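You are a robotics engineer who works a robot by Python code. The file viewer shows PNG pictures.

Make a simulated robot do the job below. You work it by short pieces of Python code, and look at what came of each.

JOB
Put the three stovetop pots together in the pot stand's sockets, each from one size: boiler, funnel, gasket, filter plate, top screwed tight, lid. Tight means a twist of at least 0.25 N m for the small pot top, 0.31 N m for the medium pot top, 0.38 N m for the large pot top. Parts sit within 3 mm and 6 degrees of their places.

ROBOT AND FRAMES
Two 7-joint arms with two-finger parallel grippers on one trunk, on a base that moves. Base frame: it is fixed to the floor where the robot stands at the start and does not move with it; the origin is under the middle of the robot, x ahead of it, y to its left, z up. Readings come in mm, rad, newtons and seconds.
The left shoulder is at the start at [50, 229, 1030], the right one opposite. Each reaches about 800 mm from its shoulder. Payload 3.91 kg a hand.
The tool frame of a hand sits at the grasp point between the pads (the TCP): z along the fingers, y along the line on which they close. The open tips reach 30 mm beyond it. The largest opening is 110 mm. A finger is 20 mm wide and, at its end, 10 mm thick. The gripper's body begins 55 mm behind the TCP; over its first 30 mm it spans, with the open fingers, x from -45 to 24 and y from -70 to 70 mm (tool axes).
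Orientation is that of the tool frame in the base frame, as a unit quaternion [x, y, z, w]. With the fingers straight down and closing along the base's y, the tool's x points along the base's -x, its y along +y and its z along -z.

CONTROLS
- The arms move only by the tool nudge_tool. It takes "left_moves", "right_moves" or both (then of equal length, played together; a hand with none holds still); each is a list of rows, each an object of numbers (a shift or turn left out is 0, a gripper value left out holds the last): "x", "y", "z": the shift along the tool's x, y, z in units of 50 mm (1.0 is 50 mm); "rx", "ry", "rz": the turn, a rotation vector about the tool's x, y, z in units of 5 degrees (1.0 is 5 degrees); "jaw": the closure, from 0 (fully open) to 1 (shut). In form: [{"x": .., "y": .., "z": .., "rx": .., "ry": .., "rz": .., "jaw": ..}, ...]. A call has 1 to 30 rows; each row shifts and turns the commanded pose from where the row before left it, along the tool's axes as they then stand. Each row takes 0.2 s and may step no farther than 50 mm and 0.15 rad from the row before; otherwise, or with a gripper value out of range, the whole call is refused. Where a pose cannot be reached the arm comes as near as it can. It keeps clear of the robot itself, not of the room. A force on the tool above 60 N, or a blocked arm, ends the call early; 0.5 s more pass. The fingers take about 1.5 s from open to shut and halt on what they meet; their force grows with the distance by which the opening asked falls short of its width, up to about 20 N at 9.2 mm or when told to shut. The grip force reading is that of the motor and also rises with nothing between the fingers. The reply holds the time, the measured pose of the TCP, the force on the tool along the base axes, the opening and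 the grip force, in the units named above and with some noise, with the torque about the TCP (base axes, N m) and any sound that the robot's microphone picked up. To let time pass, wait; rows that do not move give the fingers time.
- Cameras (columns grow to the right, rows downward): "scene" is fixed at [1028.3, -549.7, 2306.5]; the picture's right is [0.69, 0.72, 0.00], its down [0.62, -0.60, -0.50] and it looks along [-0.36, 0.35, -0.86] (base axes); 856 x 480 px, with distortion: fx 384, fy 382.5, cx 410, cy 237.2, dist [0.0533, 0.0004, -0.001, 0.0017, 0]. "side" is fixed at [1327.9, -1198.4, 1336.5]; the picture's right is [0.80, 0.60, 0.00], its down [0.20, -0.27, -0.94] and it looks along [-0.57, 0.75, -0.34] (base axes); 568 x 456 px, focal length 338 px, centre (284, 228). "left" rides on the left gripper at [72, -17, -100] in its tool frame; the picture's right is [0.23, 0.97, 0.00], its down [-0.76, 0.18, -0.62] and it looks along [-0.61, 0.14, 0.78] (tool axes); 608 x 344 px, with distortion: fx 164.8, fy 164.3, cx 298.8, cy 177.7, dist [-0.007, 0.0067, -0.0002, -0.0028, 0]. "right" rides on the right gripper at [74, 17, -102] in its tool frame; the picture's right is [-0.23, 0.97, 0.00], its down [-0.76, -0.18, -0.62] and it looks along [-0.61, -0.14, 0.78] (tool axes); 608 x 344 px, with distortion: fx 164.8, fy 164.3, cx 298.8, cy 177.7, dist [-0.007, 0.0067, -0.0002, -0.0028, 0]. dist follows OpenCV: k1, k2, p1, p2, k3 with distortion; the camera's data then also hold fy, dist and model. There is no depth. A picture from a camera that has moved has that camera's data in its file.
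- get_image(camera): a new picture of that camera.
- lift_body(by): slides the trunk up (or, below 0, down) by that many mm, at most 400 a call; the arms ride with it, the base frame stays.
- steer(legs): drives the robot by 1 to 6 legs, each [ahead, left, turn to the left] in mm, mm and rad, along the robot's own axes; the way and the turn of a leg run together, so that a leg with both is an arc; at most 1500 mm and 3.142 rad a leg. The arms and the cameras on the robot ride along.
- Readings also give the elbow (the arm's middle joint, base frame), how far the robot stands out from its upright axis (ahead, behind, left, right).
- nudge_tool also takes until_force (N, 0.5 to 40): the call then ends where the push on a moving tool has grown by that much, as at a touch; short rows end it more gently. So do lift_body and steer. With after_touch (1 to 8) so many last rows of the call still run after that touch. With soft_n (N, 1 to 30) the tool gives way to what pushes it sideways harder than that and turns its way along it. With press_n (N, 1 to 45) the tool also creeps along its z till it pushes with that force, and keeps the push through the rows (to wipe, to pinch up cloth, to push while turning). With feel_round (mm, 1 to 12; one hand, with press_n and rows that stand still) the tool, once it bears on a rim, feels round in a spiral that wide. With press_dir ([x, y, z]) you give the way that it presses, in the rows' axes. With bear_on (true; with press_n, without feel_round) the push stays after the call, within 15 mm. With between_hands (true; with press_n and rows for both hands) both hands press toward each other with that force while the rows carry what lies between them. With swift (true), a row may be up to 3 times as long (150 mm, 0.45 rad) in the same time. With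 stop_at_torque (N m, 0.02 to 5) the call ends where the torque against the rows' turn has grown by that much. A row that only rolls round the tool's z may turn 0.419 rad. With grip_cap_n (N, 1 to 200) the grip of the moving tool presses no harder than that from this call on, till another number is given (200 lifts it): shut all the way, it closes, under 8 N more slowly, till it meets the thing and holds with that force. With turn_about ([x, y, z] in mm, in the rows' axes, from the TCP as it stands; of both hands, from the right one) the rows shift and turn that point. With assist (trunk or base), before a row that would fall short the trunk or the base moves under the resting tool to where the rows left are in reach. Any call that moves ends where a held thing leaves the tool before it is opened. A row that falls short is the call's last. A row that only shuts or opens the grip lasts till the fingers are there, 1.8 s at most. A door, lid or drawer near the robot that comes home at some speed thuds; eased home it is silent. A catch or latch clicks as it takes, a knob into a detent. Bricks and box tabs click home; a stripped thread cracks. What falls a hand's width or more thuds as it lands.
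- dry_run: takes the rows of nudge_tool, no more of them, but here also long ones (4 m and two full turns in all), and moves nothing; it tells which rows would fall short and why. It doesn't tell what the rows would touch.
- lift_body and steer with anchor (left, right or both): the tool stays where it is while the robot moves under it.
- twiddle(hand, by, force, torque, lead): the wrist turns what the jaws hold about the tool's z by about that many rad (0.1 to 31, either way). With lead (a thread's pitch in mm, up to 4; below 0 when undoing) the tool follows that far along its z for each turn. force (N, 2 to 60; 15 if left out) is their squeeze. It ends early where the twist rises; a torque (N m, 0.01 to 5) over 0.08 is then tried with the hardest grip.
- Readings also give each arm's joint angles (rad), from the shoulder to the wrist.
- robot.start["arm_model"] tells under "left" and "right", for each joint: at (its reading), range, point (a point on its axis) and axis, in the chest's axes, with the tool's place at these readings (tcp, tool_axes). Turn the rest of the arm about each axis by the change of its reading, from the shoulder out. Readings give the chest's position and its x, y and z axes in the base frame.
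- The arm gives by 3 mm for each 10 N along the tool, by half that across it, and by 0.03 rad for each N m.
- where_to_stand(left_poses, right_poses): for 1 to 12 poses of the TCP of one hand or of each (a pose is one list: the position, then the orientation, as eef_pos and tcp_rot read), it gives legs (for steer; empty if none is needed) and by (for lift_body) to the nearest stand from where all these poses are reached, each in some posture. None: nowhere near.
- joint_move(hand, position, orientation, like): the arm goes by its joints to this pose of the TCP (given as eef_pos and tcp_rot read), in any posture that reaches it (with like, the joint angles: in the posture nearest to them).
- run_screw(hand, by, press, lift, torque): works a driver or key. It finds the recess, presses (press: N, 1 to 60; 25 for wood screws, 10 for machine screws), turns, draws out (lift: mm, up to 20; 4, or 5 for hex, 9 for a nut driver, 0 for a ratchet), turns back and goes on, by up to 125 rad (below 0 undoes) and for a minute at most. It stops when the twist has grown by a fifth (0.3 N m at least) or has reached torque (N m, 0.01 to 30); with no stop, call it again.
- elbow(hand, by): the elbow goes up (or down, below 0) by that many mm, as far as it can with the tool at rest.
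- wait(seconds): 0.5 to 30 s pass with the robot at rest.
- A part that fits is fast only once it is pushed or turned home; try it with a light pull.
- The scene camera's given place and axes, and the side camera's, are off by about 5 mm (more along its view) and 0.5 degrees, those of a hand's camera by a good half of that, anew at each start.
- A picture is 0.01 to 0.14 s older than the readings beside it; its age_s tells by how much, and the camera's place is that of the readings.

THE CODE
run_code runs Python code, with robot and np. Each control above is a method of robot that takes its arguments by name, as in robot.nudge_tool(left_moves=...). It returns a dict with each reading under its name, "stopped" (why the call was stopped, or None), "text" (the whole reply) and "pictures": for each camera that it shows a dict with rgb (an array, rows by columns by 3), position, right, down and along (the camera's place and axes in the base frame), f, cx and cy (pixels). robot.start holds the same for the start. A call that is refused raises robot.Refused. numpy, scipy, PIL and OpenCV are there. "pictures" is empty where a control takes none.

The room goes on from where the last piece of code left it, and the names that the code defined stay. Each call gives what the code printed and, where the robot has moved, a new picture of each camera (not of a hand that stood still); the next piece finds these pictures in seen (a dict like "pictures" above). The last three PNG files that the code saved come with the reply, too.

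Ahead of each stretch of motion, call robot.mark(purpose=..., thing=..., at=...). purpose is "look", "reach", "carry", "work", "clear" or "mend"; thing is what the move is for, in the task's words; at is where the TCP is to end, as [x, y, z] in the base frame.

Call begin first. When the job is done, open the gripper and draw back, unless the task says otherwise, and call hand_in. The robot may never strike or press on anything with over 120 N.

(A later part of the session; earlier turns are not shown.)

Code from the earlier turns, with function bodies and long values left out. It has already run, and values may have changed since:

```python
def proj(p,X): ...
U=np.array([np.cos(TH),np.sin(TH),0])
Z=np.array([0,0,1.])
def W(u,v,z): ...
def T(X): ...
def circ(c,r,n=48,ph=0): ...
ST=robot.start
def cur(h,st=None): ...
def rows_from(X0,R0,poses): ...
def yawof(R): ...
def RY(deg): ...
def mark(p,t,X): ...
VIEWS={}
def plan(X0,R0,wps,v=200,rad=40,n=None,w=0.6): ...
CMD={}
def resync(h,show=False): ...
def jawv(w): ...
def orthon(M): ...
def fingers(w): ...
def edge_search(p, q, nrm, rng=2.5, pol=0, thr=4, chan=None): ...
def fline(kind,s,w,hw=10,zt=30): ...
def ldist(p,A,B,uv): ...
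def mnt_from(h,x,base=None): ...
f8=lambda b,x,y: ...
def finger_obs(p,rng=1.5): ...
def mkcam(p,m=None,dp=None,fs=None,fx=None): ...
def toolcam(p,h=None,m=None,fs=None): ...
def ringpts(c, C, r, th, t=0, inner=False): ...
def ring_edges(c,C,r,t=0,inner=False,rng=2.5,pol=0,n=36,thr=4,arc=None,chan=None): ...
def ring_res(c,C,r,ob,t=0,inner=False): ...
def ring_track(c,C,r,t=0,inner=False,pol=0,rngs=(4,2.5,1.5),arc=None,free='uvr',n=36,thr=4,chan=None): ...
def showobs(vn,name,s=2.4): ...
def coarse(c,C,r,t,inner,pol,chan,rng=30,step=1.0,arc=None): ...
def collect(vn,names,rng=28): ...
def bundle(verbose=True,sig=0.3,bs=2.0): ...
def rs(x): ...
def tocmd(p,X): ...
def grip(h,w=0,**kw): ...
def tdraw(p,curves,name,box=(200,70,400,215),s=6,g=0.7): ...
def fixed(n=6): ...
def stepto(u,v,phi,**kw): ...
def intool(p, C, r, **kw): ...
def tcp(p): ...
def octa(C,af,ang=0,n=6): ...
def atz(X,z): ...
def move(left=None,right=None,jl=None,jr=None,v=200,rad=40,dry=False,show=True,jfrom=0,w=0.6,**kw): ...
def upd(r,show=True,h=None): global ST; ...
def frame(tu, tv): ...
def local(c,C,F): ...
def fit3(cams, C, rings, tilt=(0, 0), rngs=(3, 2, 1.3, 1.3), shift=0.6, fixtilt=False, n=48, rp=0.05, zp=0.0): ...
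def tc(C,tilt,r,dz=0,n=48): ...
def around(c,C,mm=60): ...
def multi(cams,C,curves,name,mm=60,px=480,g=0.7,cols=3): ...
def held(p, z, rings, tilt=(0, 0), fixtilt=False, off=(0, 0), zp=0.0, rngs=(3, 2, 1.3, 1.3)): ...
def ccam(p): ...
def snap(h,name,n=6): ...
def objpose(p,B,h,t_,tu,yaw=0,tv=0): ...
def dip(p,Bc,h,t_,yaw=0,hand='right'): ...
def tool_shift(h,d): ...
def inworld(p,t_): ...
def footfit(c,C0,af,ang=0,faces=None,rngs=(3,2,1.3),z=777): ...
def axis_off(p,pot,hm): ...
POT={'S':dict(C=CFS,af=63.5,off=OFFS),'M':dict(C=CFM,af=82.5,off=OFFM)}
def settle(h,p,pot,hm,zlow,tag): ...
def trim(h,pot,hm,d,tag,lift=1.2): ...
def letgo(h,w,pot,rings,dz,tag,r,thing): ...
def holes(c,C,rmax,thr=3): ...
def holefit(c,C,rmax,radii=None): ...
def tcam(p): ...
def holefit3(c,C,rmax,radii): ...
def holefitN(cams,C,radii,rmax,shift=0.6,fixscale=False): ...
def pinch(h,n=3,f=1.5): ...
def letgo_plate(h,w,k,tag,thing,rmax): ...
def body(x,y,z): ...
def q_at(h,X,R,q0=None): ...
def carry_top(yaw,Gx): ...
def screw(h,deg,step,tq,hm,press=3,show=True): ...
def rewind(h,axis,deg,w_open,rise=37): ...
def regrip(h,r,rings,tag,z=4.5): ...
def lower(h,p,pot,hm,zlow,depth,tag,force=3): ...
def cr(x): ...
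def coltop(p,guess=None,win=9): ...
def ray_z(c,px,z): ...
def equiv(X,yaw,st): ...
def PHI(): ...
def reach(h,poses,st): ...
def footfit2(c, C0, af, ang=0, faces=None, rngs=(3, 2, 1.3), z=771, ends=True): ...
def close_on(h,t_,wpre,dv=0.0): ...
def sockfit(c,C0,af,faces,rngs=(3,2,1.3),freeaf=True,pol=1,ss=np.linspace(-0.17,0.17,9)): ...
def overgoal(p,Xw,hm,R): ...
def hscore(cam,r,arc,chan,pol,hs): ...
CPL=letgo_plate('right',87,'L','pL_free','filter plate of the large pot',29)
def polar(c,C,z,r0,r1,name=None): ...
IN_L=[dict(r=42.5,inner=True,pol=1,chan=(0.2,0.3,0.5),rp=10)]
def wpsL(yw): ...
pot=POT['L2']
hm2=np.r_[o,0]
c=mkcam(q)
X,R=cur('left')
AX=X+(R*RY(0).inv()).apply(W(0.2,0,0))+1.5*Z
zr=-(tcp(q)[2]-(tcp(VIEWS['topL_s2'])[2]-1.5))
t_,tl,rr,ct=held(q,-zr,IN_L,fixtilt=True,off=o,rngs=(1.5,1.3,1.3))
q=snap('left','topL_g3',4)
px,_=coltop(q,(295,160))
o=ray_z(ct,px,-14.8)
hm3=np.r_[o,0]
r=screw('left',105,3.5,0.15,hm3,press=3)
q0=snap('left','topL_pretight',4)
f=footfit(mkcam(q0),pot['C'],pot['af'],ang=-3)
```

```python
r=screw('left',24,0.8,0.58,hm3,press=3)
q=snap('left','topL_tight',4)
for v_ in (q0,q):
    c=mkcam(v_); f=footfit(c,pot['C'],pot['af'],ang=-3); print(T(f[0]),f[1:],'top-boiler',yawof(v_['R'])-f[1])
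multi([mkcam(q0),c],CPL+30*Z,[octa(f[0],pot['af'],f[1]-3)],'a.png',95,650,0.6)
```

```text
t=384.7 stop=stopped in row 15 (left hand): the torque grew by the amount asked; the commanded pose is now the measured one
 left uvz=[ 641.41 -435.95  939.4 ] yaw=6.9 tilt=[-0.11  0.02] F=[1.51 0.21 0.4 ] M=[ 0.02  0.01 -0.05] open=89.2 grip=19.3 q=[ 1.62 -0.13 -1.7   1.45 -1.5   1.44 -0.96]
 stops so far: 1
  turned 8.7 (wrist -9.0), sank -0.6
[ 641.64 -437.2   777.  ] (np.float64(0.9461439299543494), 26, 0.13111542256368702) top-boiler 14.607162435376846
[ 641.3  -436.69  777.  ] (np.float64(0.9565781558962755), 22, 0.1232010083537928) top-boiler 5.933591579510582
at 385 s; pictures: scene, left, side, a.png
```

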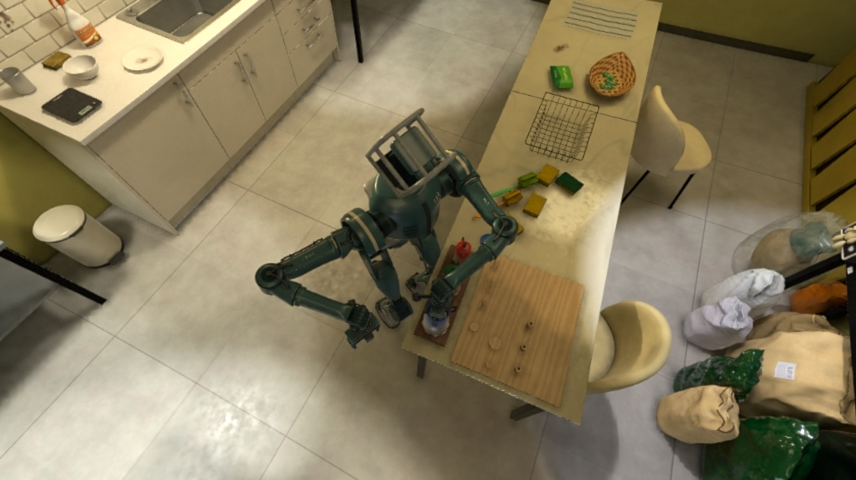

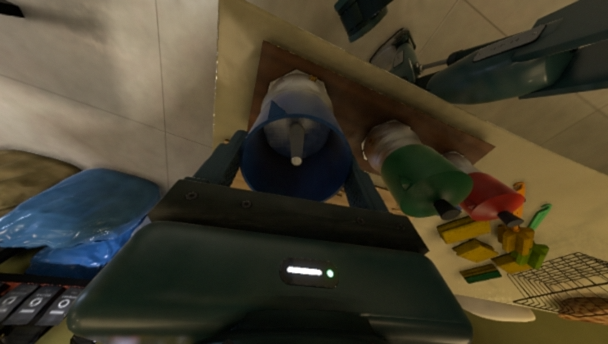

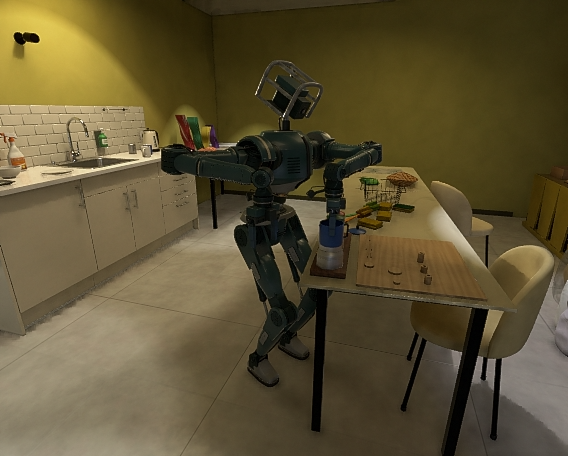

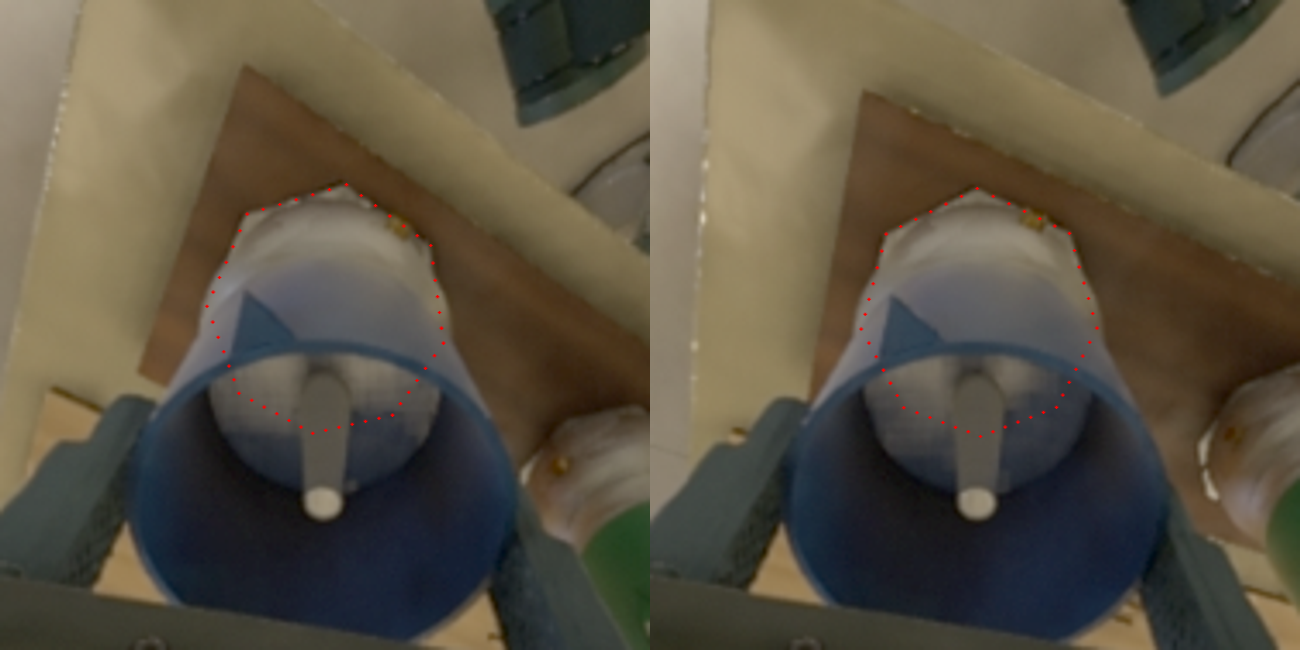

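```python
X,R=CMD['left']; mark('clear','top of the large pot',X+48*Z); grip('left',106)
q=snap('left','topL_free',5); ct=tcam(q); px,_=coltop(q,(295,160)); o=ray_z(ct,px,-15)
t2,tl,rr,ct=held(q,0.8,IN_L,fixtilt=True,off=o,rngs=(1.5,1.3,1.3)); RIM_L=inworld(q,t2); f=footfit(mkcam(q),pot['C'],pot['af'],ang=-2); print('rim L',T(RIM_L),'foot',T(f[0]),f[1:])
FOOT_L2=f[0].copy()
LB=W(734.4,20.8,755.7); mark('reach','lid of the large pot',LB+45*Z); R1=RY(-15)
move(left=[(X+50*Z,R,16),(W(755,-290,992),RY(0),70),(W(765,-60,945),RY(-10),60),(W(736,18,875),R1,20),(LB+78*Z,R1)],jl=34,jfrom=4,v=230)
p=snap('left','lidB_pre',6); c=mkcam(p); print('elbow',T(ST['left_elbow']))
LID_L=[dict(r=45.0,pol=1,chan=(1,0,-0.5),t=1.5,rp=8)]
C,tl,rr=fit3([c],LB,LID_L,fixtilt=True,rngs=(4,2,1.3,1.3))
K,_,kr=fit3([c],C+27*Z,[dict(r=8.5,pol=1,chan=(-0.6,0,1),rp=8,arc=(-110,110))],fixtilt=True,zp=5,rngs=(2,1.3,1.3))
px=proj(c,K[None])[0]
for z in (25,27,29,31): print(z,ray_z(c,px,C[2]+z)-T(C)[:2])
multi([c],LB+10*Z,[circ(C,45),circ(K,8.5),circ(C+13*Z,6.5)],'a.png',60,800,0.6)
```

```text
t=385.2 stop=None
 left uvz=[ 641.01 -435.88  939.3 ] yaw=6.8 tilt=[-0.11  0.02] F=[-0.5   0.11 -0.4 ] M=[0.06 0.01 0.02] open=106.4 grip=0.0 q=[ 1.62 -0.14 -1.7   1.45 -1.5   1.44 -0.96]
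 stops so far: 1
C [ 1.34  0.01 -0.51] tilt [-0.  0.] r [42.5] sd [0.29 0.25 0.44 0.01 0.01 0.1 ] [(0, 0, 12, 0.07)]
rim L [ 642.05 -436.16  938.65] foot [ 641.15 -436.61  777.  ] (np.float64(0.24400257320894547), 24, 0.15291830647490534)
t=388.6 stop=None
 left uvz=[733.05  20.33 833.7 ] yaw=-15.1 tilt=[-0.22  0.08] F=[0.25 0.33 0.3 ] M=[0.05 0.01 0.  ] open=33.8 grip=0.1 q=[ 1.33  1.54 -1.94  2.44 -2.06  1.2  -1.92]
 stops so far: 1
  err left [-1.35 -0.47  0.  ]
elbow [ 698.36  294.87 1141.7 ]
C [733.4   21.14 755.84] tilt [-0.  0.] r [45.] sd [0.26 0.16 0.68 0.01 0.01 0.12] [(0, 0, 41, 0.08)]
C [733.15  21.28 782.85] tilt [-0.  0.] r [8.58] sd [0.19 0.12 0.2  0.01 0.01 0.09] [(0, 0, 48, 0.03)]
25 [0.74 0.09]
27 [-0.25  0.15]
29 [-1.24  0.2 ]
31 [-2.22  0.25]
at 389 s; pictures: scene, left, side, a.png
```

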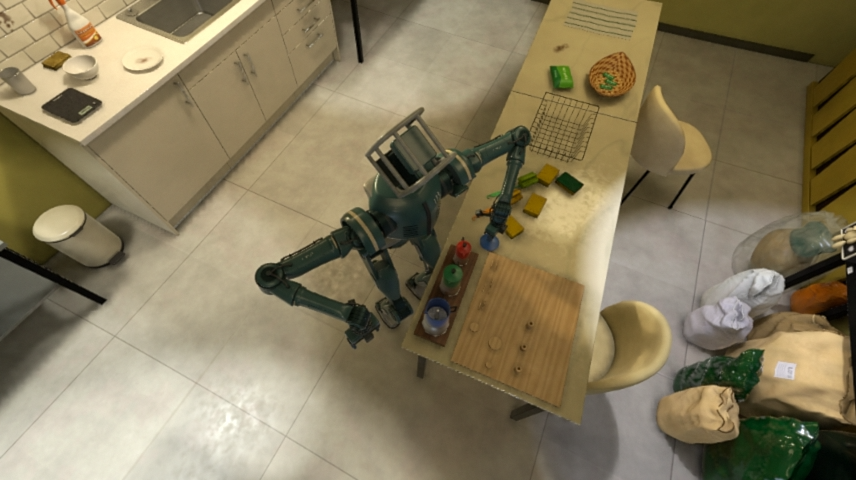

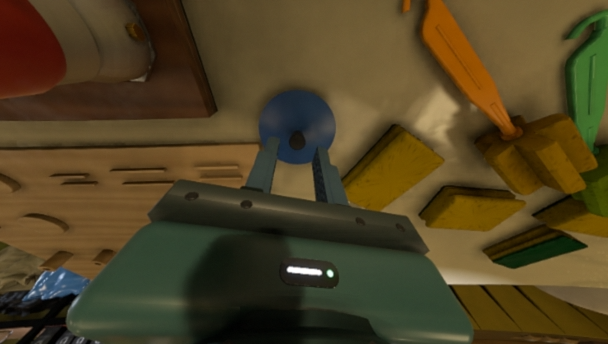

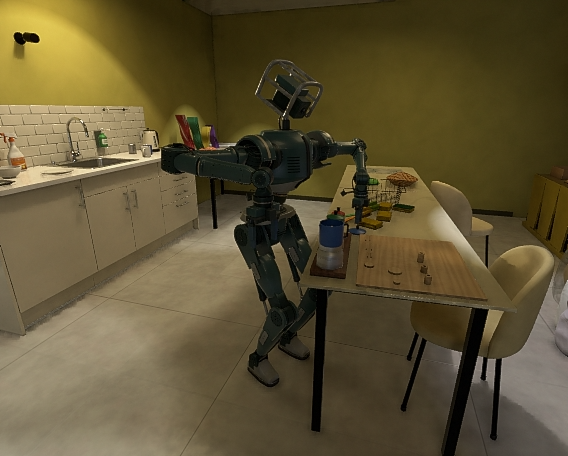

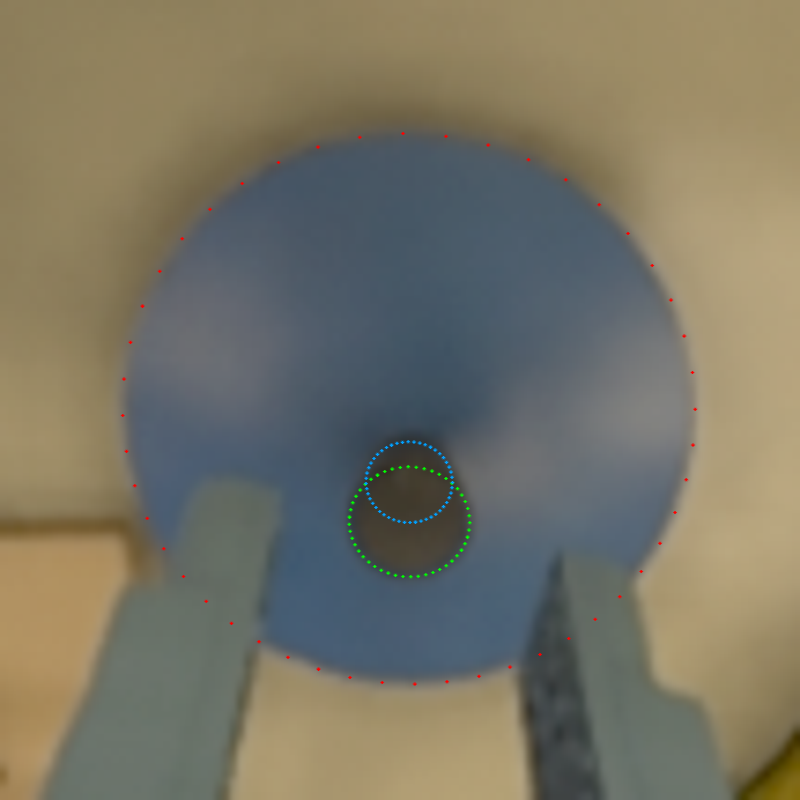

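```python
LB=C; G=tocmd(p,LB+45*Z); R=CMD['left'][1]
move(left=[(G+16*Z,R,8),(G,R)],v=70)
p=snap('left','lidB_at',5); t_,tl,rr,ct=held(p,45,LID_L,fixtilt=True)
assert np.hypot(*t_[:2])<3.5 and abs(t_[2]+45)<3
close_on('left',t_,24)
p=snap('left','lidB_held',5); t_,tl,rr,ct=held(p,45,LID_L)
multi([ct],W(*t_)+10*Z,[tc(W(*t_),tl,45)],'a.png',60,700,0.6)
```

```text
t=389.8 stop=None
 left uvz=[734.74  20.46 800.7 ] yaw=-15.0 tilt=[-0.22  0.08] F=[ 0.22  0.01 -0.2 ] M=[ 0.02 -0.01  0.03] open=33.8 grip=0.0 q=[ 1.26  1.48 -1.98  2.37 -2.15  1.12 -1.88]
 stops so far: 1
  err left [-0.71 -0.54 -0.61]
C [ -0.01   0.16 -44.51] tilt [-0. -0.] r [45.] sd [0.22 0.18 0.54 0.01 0.01 0.12] [(0, 0, 40, 0.08)]
t=390.6 stop=None
 left uvz=[734.65  20.5  800.8 ] yaw=-15.0 tilt=[-0.18 -0.18] F=[-0.1  -0.72 -0.2 ] M=[-0.06  0.01  0.01] open=16.7 grip=19.7 q=[ 1.26  1.48 -1.98  2.37 -2.15  1.11 -1.88]
 stops so far: 1
C [ -0.11   0.19 -44.31] tilt [-0.08 -0.28] r [45.] sd [0.24 0.2  0.62 0.66 0.68 0.12] [(0, 0, 39, 0.04)]
at 391 s; pictures: scene, left, side, a.png
```

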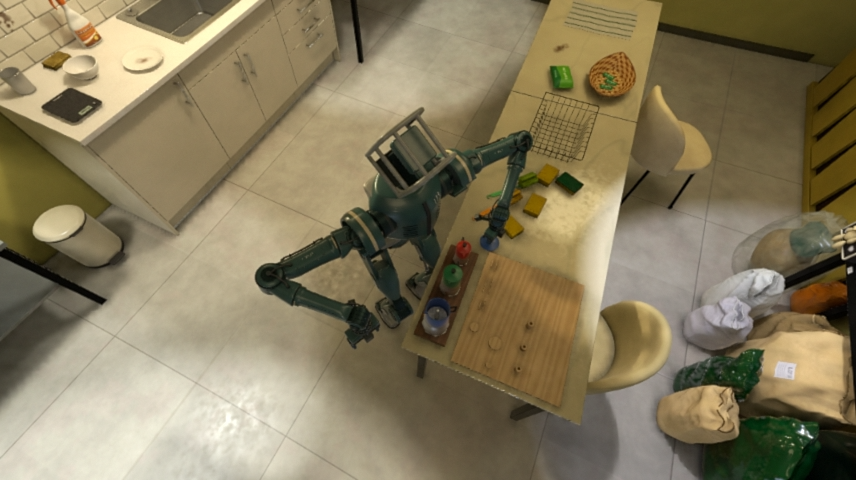

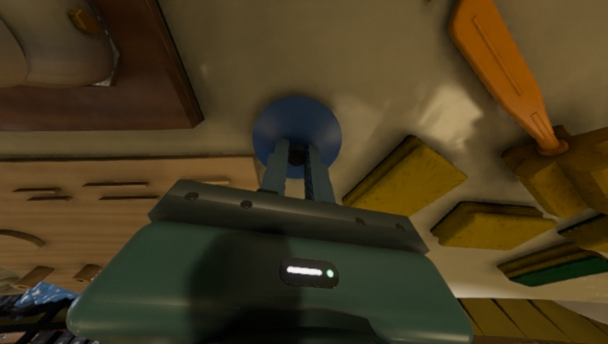

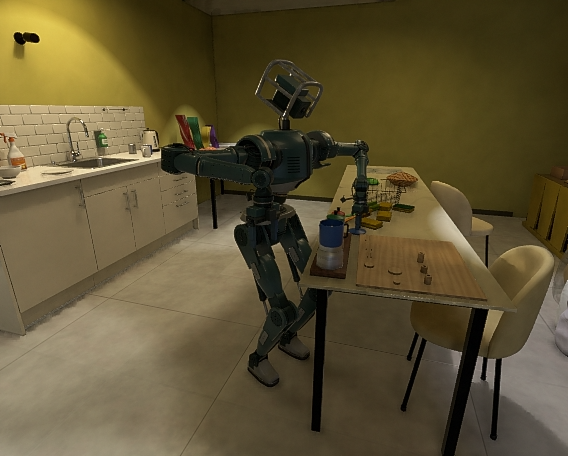

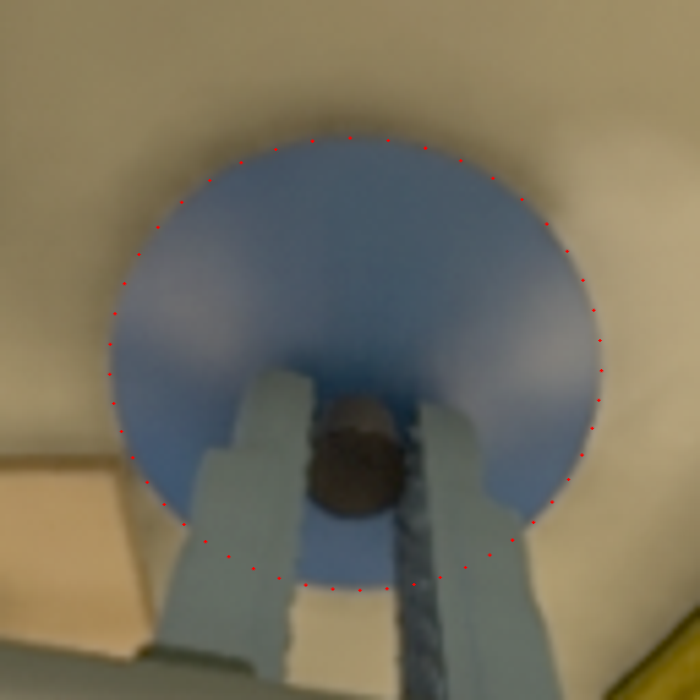

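```python
X,R=CMD['left']; HL=np.array([-0.05,0.18,-44.4]); R1=RY(7)
mark('carry','lid of the large pot',RIM_L+46*Z)
POT['L3']=dict(C=FOOT_L2,af=100.3,off=RIM_L-FOOT_L2); pot=POT['L3']
G=RIM_L+(46+15)*Z
move(left=[(X+85*Z,R,45),(W(775,-70,980),RY(-8),70),(W(755,-300,1012),RY(2),70),(G+12*Z,R1,12),(G,R1)],v=220)
p=snap('left','lidB_over',6); c=mkcam(p); t_,tl,rr,ct=held(p,44.4,LID_L)
d,f=axis_off(p,pot,HL); print(T(d),T(f[0]),f[1:])
multi([c],RIM_L,[circ(f[0]+pot['off'],45),circ(inworld(p,HL),45),octa(f[0],100.3,f[1])],'a.png',70,900,0.6)
```

```text
t=394.2 stop=None
 left uvz=[ 641.53 -436.44  998.4 ] yaw=7.1 tilt=[0.15 0.21] F=[ 0.44 -0.74 -0.5 ] M=[-0.01 -0.01 -0.01] open=16.7 grip=20.5 q=[ 1.73 -0.13 -1.61  1.44 -1.41  1.53 -0.97]
 stops so far: 1
  err left [-0.52 -0.27 -1.25]
C [ -1.31  -0.08 -45.07] tilt [-3.87 -1.03] r [45.] sd [0.28 0.26 0.71 0.98 1.02 0.12] [(0, 0, 37, 0.16)]
[  0.54   0.98 -15.51] [ 641.43 -436.14  777.  ] (np.float64(-0.7215812934249413), 26, 0.21647438802748237)
at 394 s; pictures: scene, left, side, a.png
```

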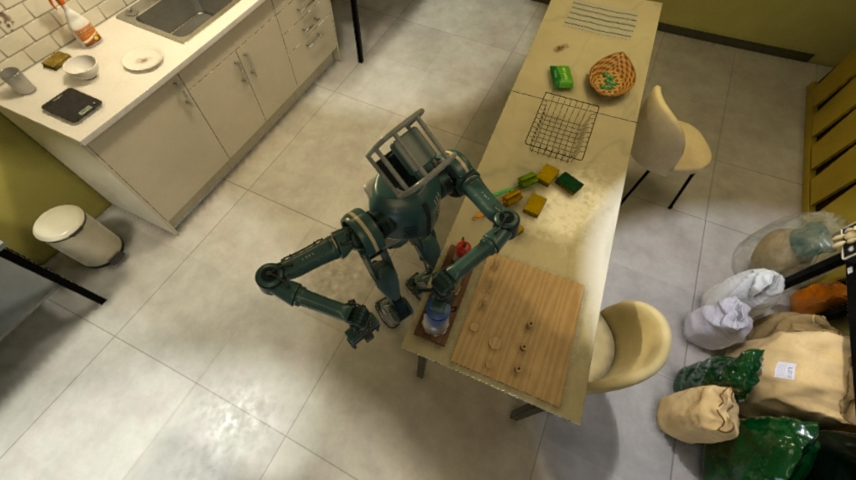

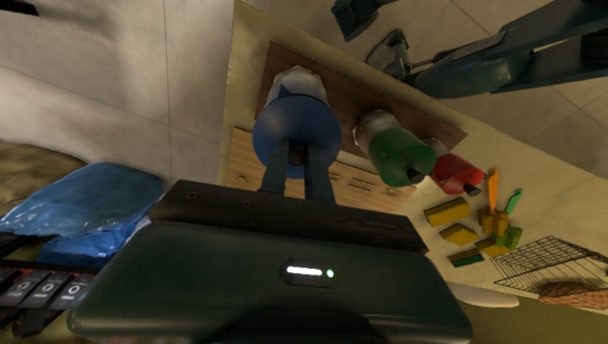

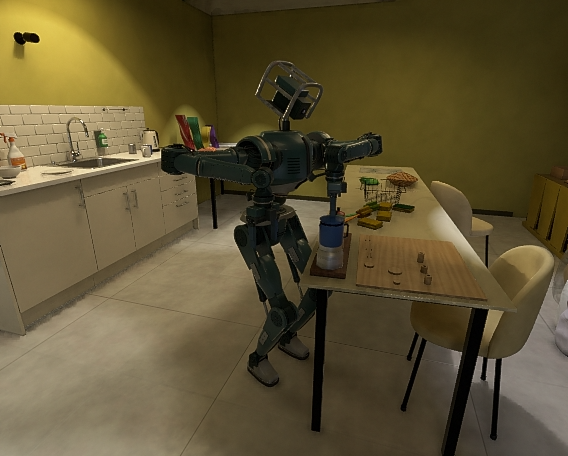

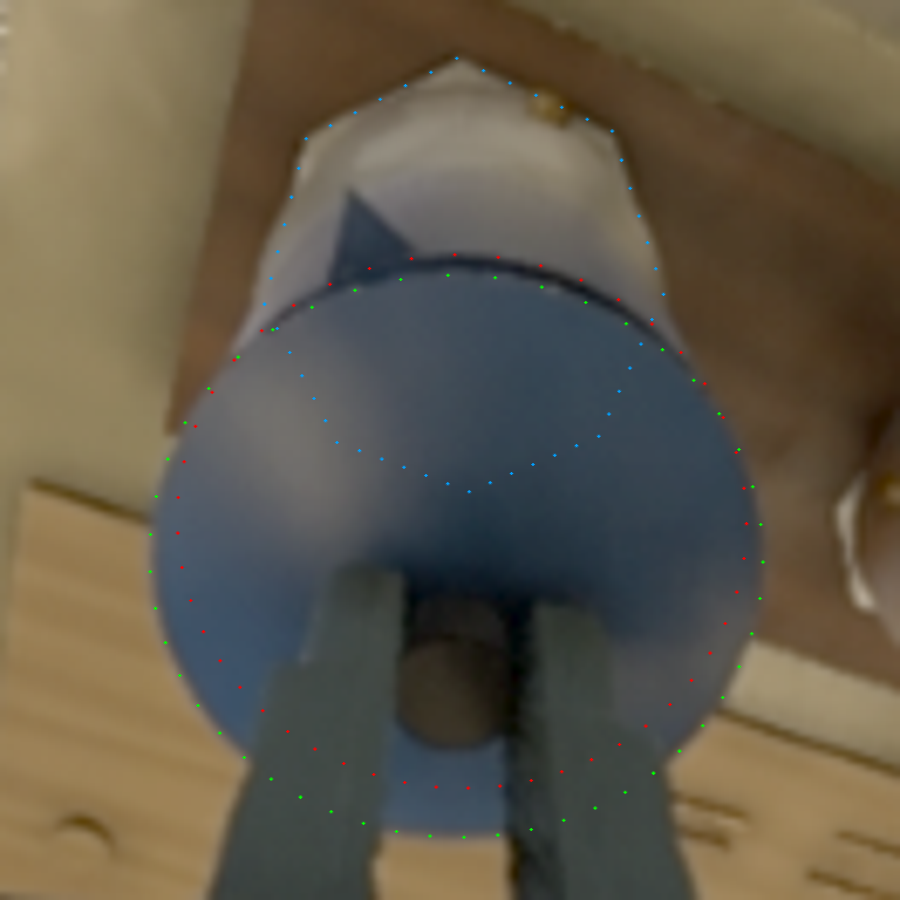

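```python
pot['off']=pot['off']+W(-0.2,-0.25,0)
q=lower('left',p,pot,HL,993.0,14,'lidB_low',force=3)
c=mkcam(q); t_,tl,rr,ct=held(q,44.4,LID_L); print('lid',T(inworld(q,HL)),'rim',T(RIM_L))
pr=snap('right','lidB_low_r',6); s,d=fixed(6)
multi([c,mkcam(d)],RIM_L,[circ(RIM_L,45)],'a.png',70,750,0.6)
```

```text
off [  0.34   0.73 -15.51] (np.float64(-0.7215812934249413), 26, 0.21647438802748237)
off [-0.51 -0.93 -9.54] (np.float64(-0.302452781904436), 27, 0.19124803796997725)
t=396.6 stop=stopped in row 5 (left hand): the force on the tool changed by as much as was asked; the commanded pose now lies on the row's line, as far along as the tool got
 left uvz=[ 642.   -436.86  987.2 ] yaw=7.1 tilt=[ 0.11 -0.02] F=[1.47 0.12 0.5 ] M=[ 0.02 -0.04  0.  ] open=16.7 grip=19.7 q=[ 1.71 -0.13 -1.63  1.44 -1.42  1.51 -0.96]
 stops so far: 1
  cmd [ 641.98 -436.17  987.21]
off [-0.4  -0.44 -4.39] (np.float64(-1.5507932682207433), 26, 0.19284292414252796)
C [ -1.15   0.24 -44.82] tilt [ 2.37 -0.38] r [45.] sd [0.24 0.24 0.64 0.7  0.75 0.12] [(0, 0, 35, 0.1)]
lid [ 642.27 -436.83  943.03] rim [ 642.05 -436.16  938.65]
at 397 s; pictures: scene, left, side, a.png
```

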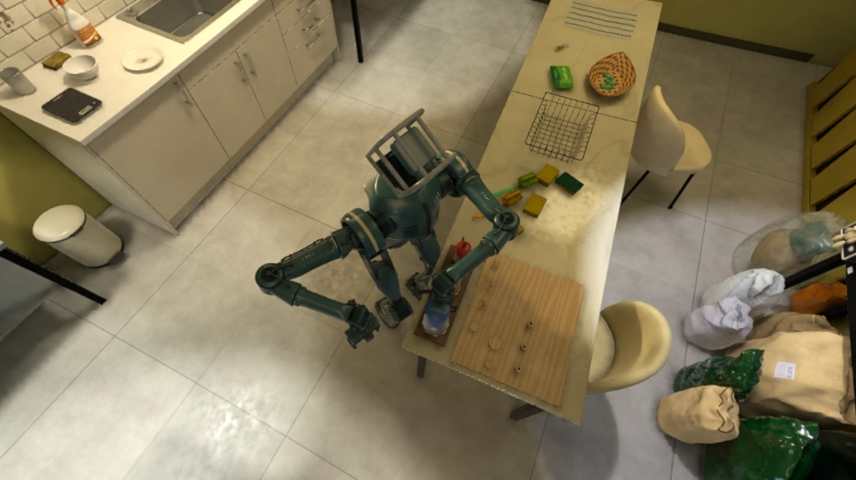

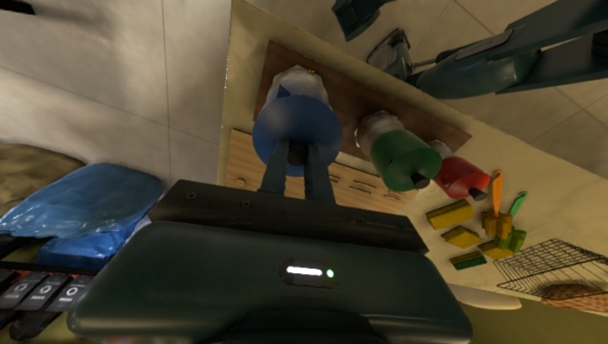

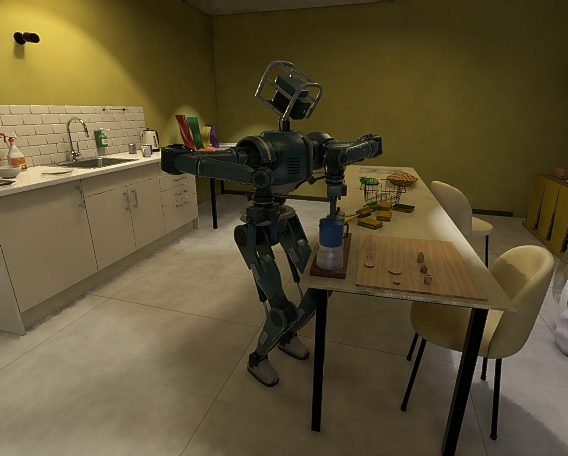

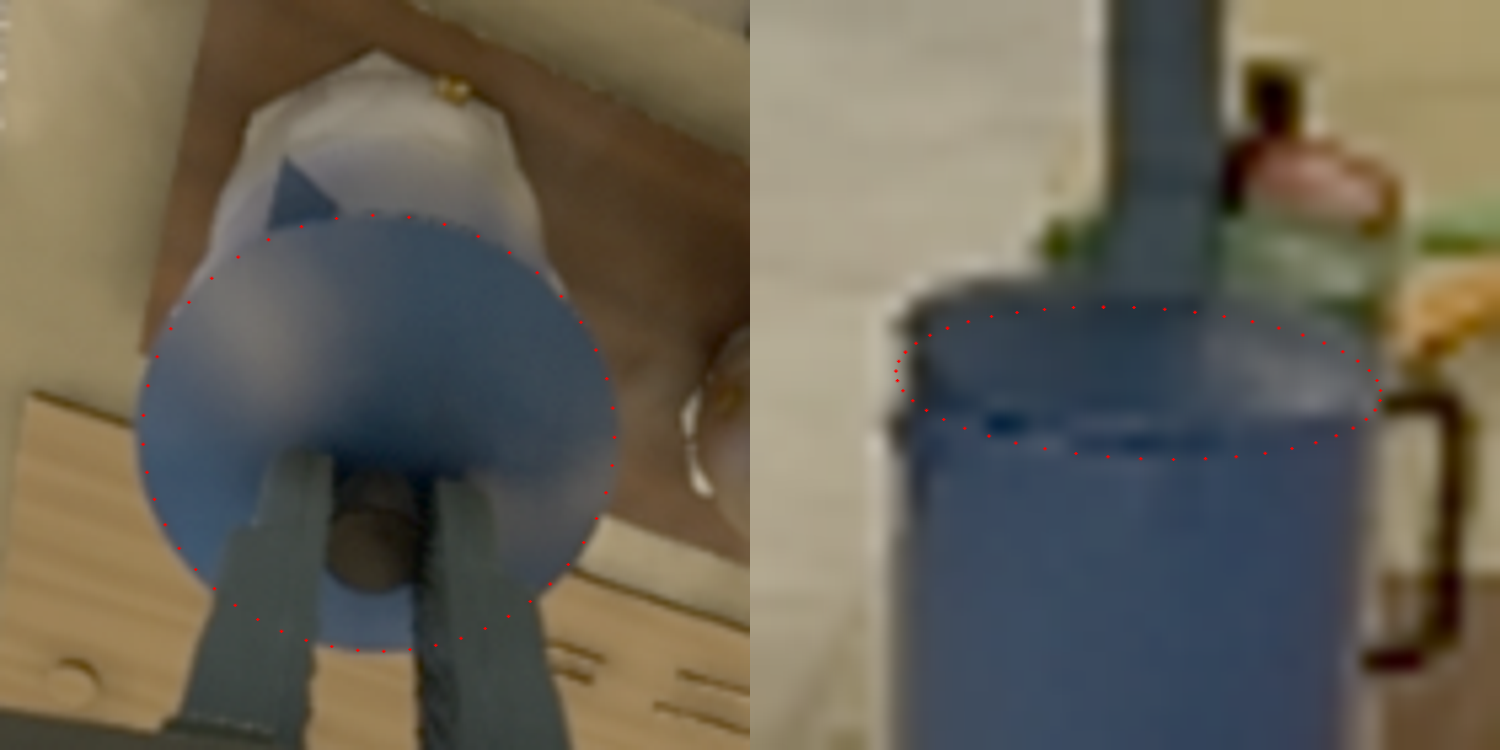

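```python
X,R=cur('left'); mark('work','lid of the large pot',X+W(1.3,0.3,-3))
rows=rows_from(X,R,[(X+W(0.7,0.15,0),R),(X+W(1.4,0.3,0),R)])+[{'z':0}]*4
upd(robot.nudge_tool(left_moves=rows,press_n=3),True,'left'); CMD['left']=cur('left')
q=snap('left','lidB_ease',6); c=mkcam(q); t_,tl,rr,ct=held(q,44.4,LID_L); print('lid',T(inworld(q,t_)),'rim',T(RIM_L))
s,d=fixed(6)
multi([c,mkcam(d)],RIM_L,[circ(RIM_L,45)],'a.png',70,750,0.6)
```

```text
t=398.0 stop=None
 left uvz=[ 642.54 -436.12  986.3 ] yaw=7.0 tilt=[0. 0.] F=[1.16 0.15 2.1 ] M=[-0.02  0.01  0.04] open=16.7 grip=20.3 q=[ 1.71 -0.13 -1.63  1.44 -1.42  1.51 -0.96]
 stops so far: 1
C [ -1.72   0.08 -44.95] tilt [ 2.41 -0.68] r [45.] sd [0.24 0.23 0.64 0.69 0.77 0.12] [(0, 0, 36, 0.11)]
lid [ 640.84 -436.08  941.82] rim [ 642.05 -436.16  938.65]
at 398 s; pictures: scene, side, a.png
```

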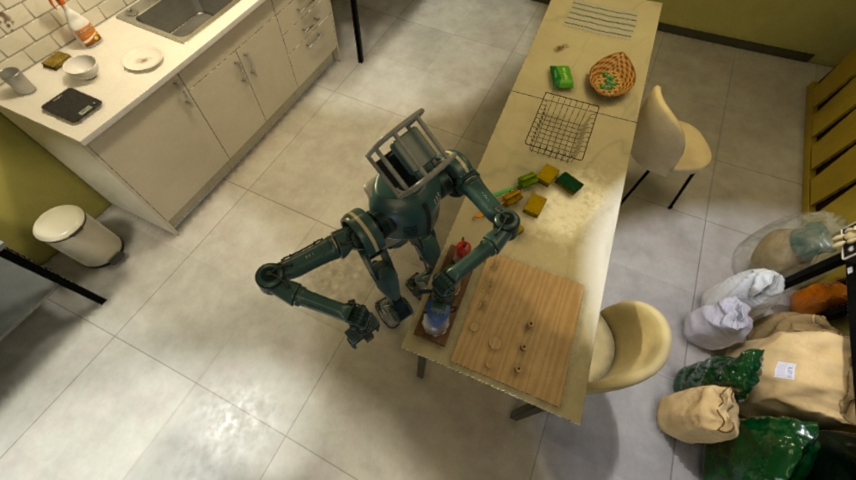

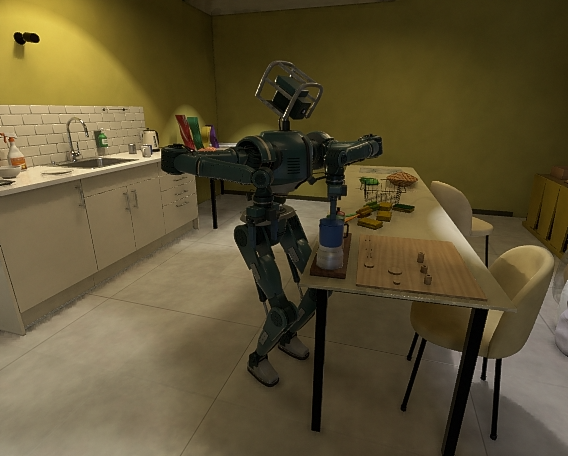

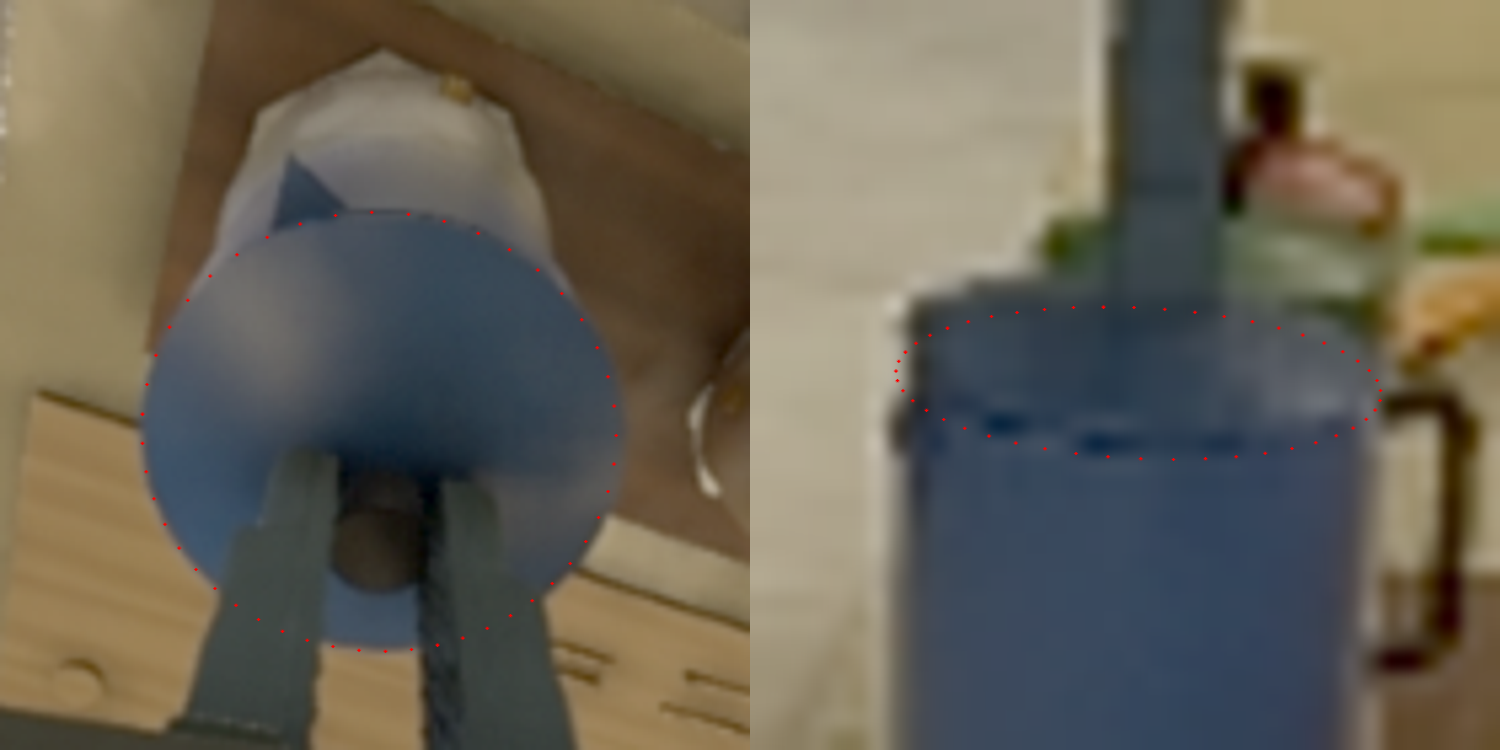

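```python
X,R=CMD['left']; mark('mend','lid of the large pot',X+W(0.5,0,-2.5))
Lc=X+(R*RY(0).inv()).apply(W(*t_))
def lp(du,dz,th):
    F=frame(-th,0); return (Lc+W(du,0,dz)+F.apply(X-Lc),F*R)
ps=[lp(0.3,1.6,0),lp(1.2,1.7,0),lp(1.7,1.2,0.3),lp(1.6,0,1.2),lp(1.4,-1.2,2.0),lp(1.3,-2.2,2.3)]
upd(robot.nudge_tool(left_moves=rows_from(X,R,ps),until_force=4),True,'left'); CMD['left']=cur('left')
q=snap('left','lidB_ease2',6); c=mkcam(q); t_,tl,rr,ct=held(q,44.9,LID_L,tilt=(2.4,0),off=(-1.7,0))
Cw,tw,_=fit3([c],inworld(q,t_),LID_L); print('rim',T(RIM_L))
s,d=fixed(6)
multi([c,mkcam(d)],RIM_L,[circ(RIM_L,45)],'a.png',70,750,0.6)
```

```text
t=399.4 stop=None
 left uvz=[ 641.93 -436.51  984.8 ] yaw=7.2 tilt=[ 2.15 -0.31] F=[-2.43 -0.57  2.7 ] M=[ 0.08 -0.    0.06] open=16.7 grip=20.6 q=[ 1.72 -0.14 -1.65  1.46 -1.44  1.51 -0.94]
 stops so far: 1
C [ -2.14   0.3  -44.45] tilt [0.9  0.21] r [45.] sd [0.25 0.23 0.67 0.75 0.8  0.12] [(0, 0, 38, 0.16)]
C [ 641.48 -436.78  940.43] tilt [-1.35  0.54] r [45.] sd [0.26 0.25 0.65 0.73 0.82 0.12] [(0, 0, 38, 0.15)]
rim [ 642.05 -436.16  938.65]
at 399 s; pictures: scene, side, a.png
```

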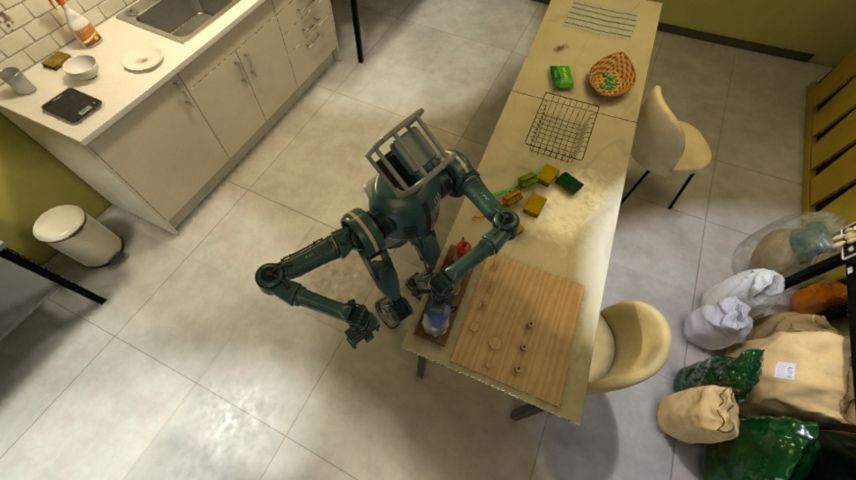

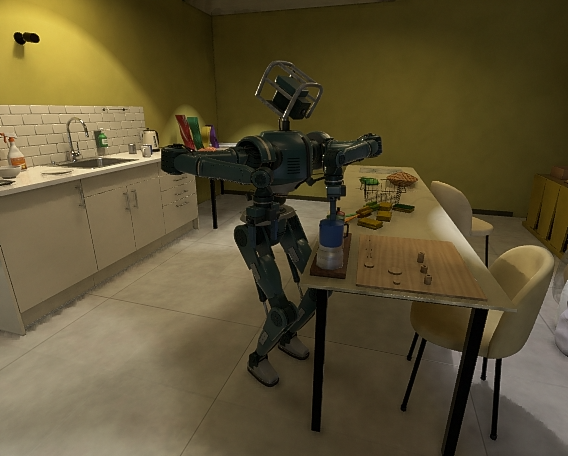

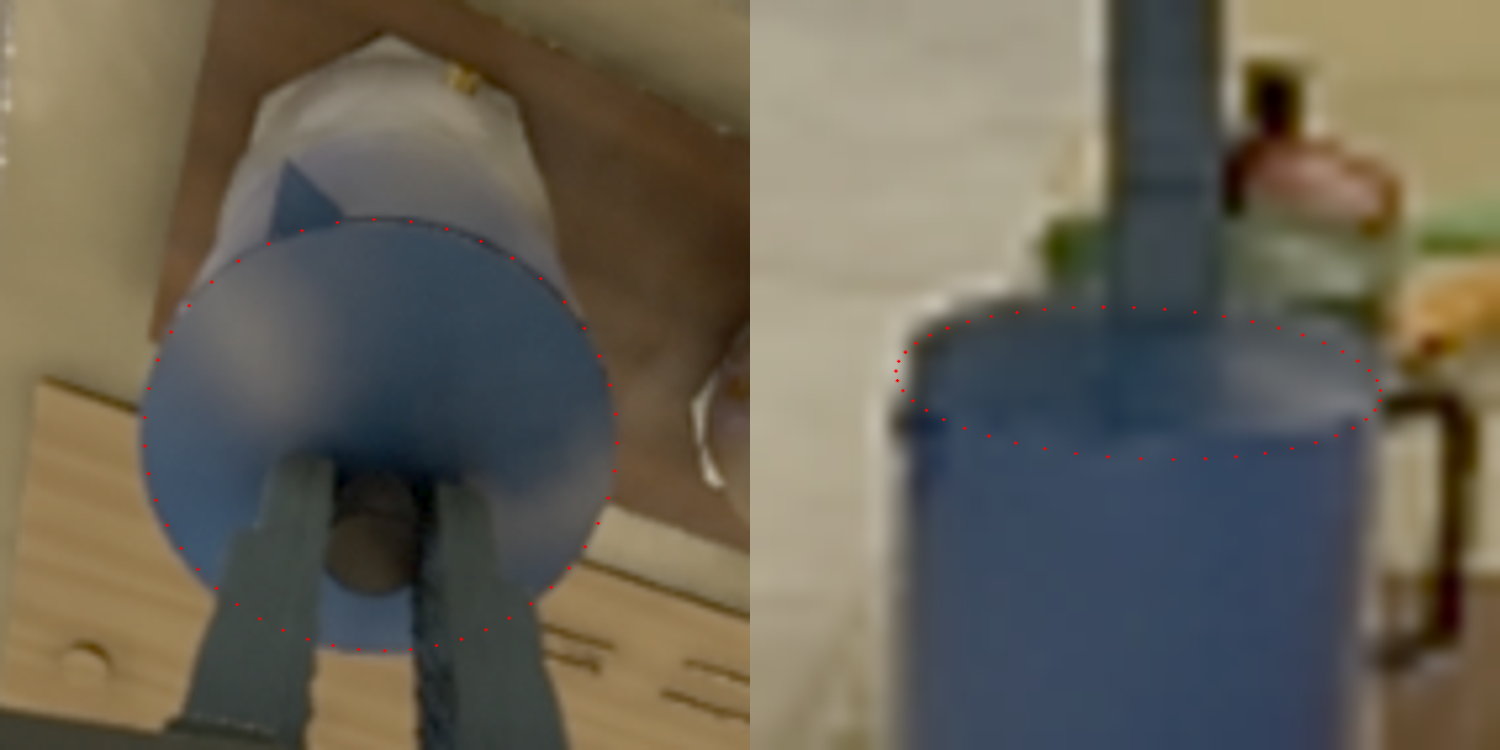

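```python
X,R=CMD['left']; mark('work','lid of the large pot',X)
upd(robot.nudge_tool(left_moves=rows_from(X,R,[(X-0.4*U,R)])+[{'z':0}]*5,press_n=8),True,'left'); CMD['left']=cur('left')
X,R=CMD['left']; mark('clear','lid of the large pot',X+50*Z); grip('left',32)
q=snap('left','lidB_free',8); c=mkcam(q); Cw,tw,_=fit3([c],RIM_L+1.3*Z,LID_L,rngs=(2,1.3,1.3)); Cw2,_,_=fit3([c],RIM_L+1.3*Z,LID_L,fixtilt=True,rngs=(2,1.3,1.3))
f=footfit(c,pot['C'],pot['af'],ang=-2); print('rim',T(RIM_L),'foot',T(f[0]),f[1:])
s,d=fixed(8)
multi([c,mkcam(d)],RIM_L,[circ(Cw2,45)],'a.png',70,750,0.6)
```

```text
t=400.8 stop=None
 left uvz=[ 641.76 -436.65  984.6 ] yaw=7.2 tilt=[ 2.04 -0.3 ] F=[-0.04 -0.09  6.9 ] M=[ 0.01 -0.02  0.01] open=16.7 grip=20.2 q=[ 1.72 -0.14 -1.65  1.46 -1.45  1.51 -0.94]
 stops so far: 1
t=401.9 stop=None
 left uvz=[ 641.89 -436.6   984.6 ] yaw=7.0 tilt=[ 2.06 -0.18] F=[ 0.3   0.19 -1.  ] M=[ 0.01 -0.02 -0.01] open=31.5 grip=0.1 q=[ 1.72 -0.14 -1.65  1.46 -1.45  1.51 -0.94]
 stops so far: 1
C [ 641.69 -436.45  940.35] tilt [-1.66  0.36] r [45.] sd [0.26 0.26 0.66 0.68 0.95 0.12] [(0, 0, 36, 0.13)]
C [ 641.54 -436.65  941.  ] tilt [-0.  0.] r [45.] sd [0.25 0.24 0.59 0.01 0.01 0.12] [(0, 0, 35, 0.22)]
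rim [ 642.05 -436.16  938.65] foot [ 640.48 -436.4   777.  ] (np.float64(0.5128349432366706), 27, 0.22289769152449818)
at 402 s; pictures: scene, left, side, a.png
```

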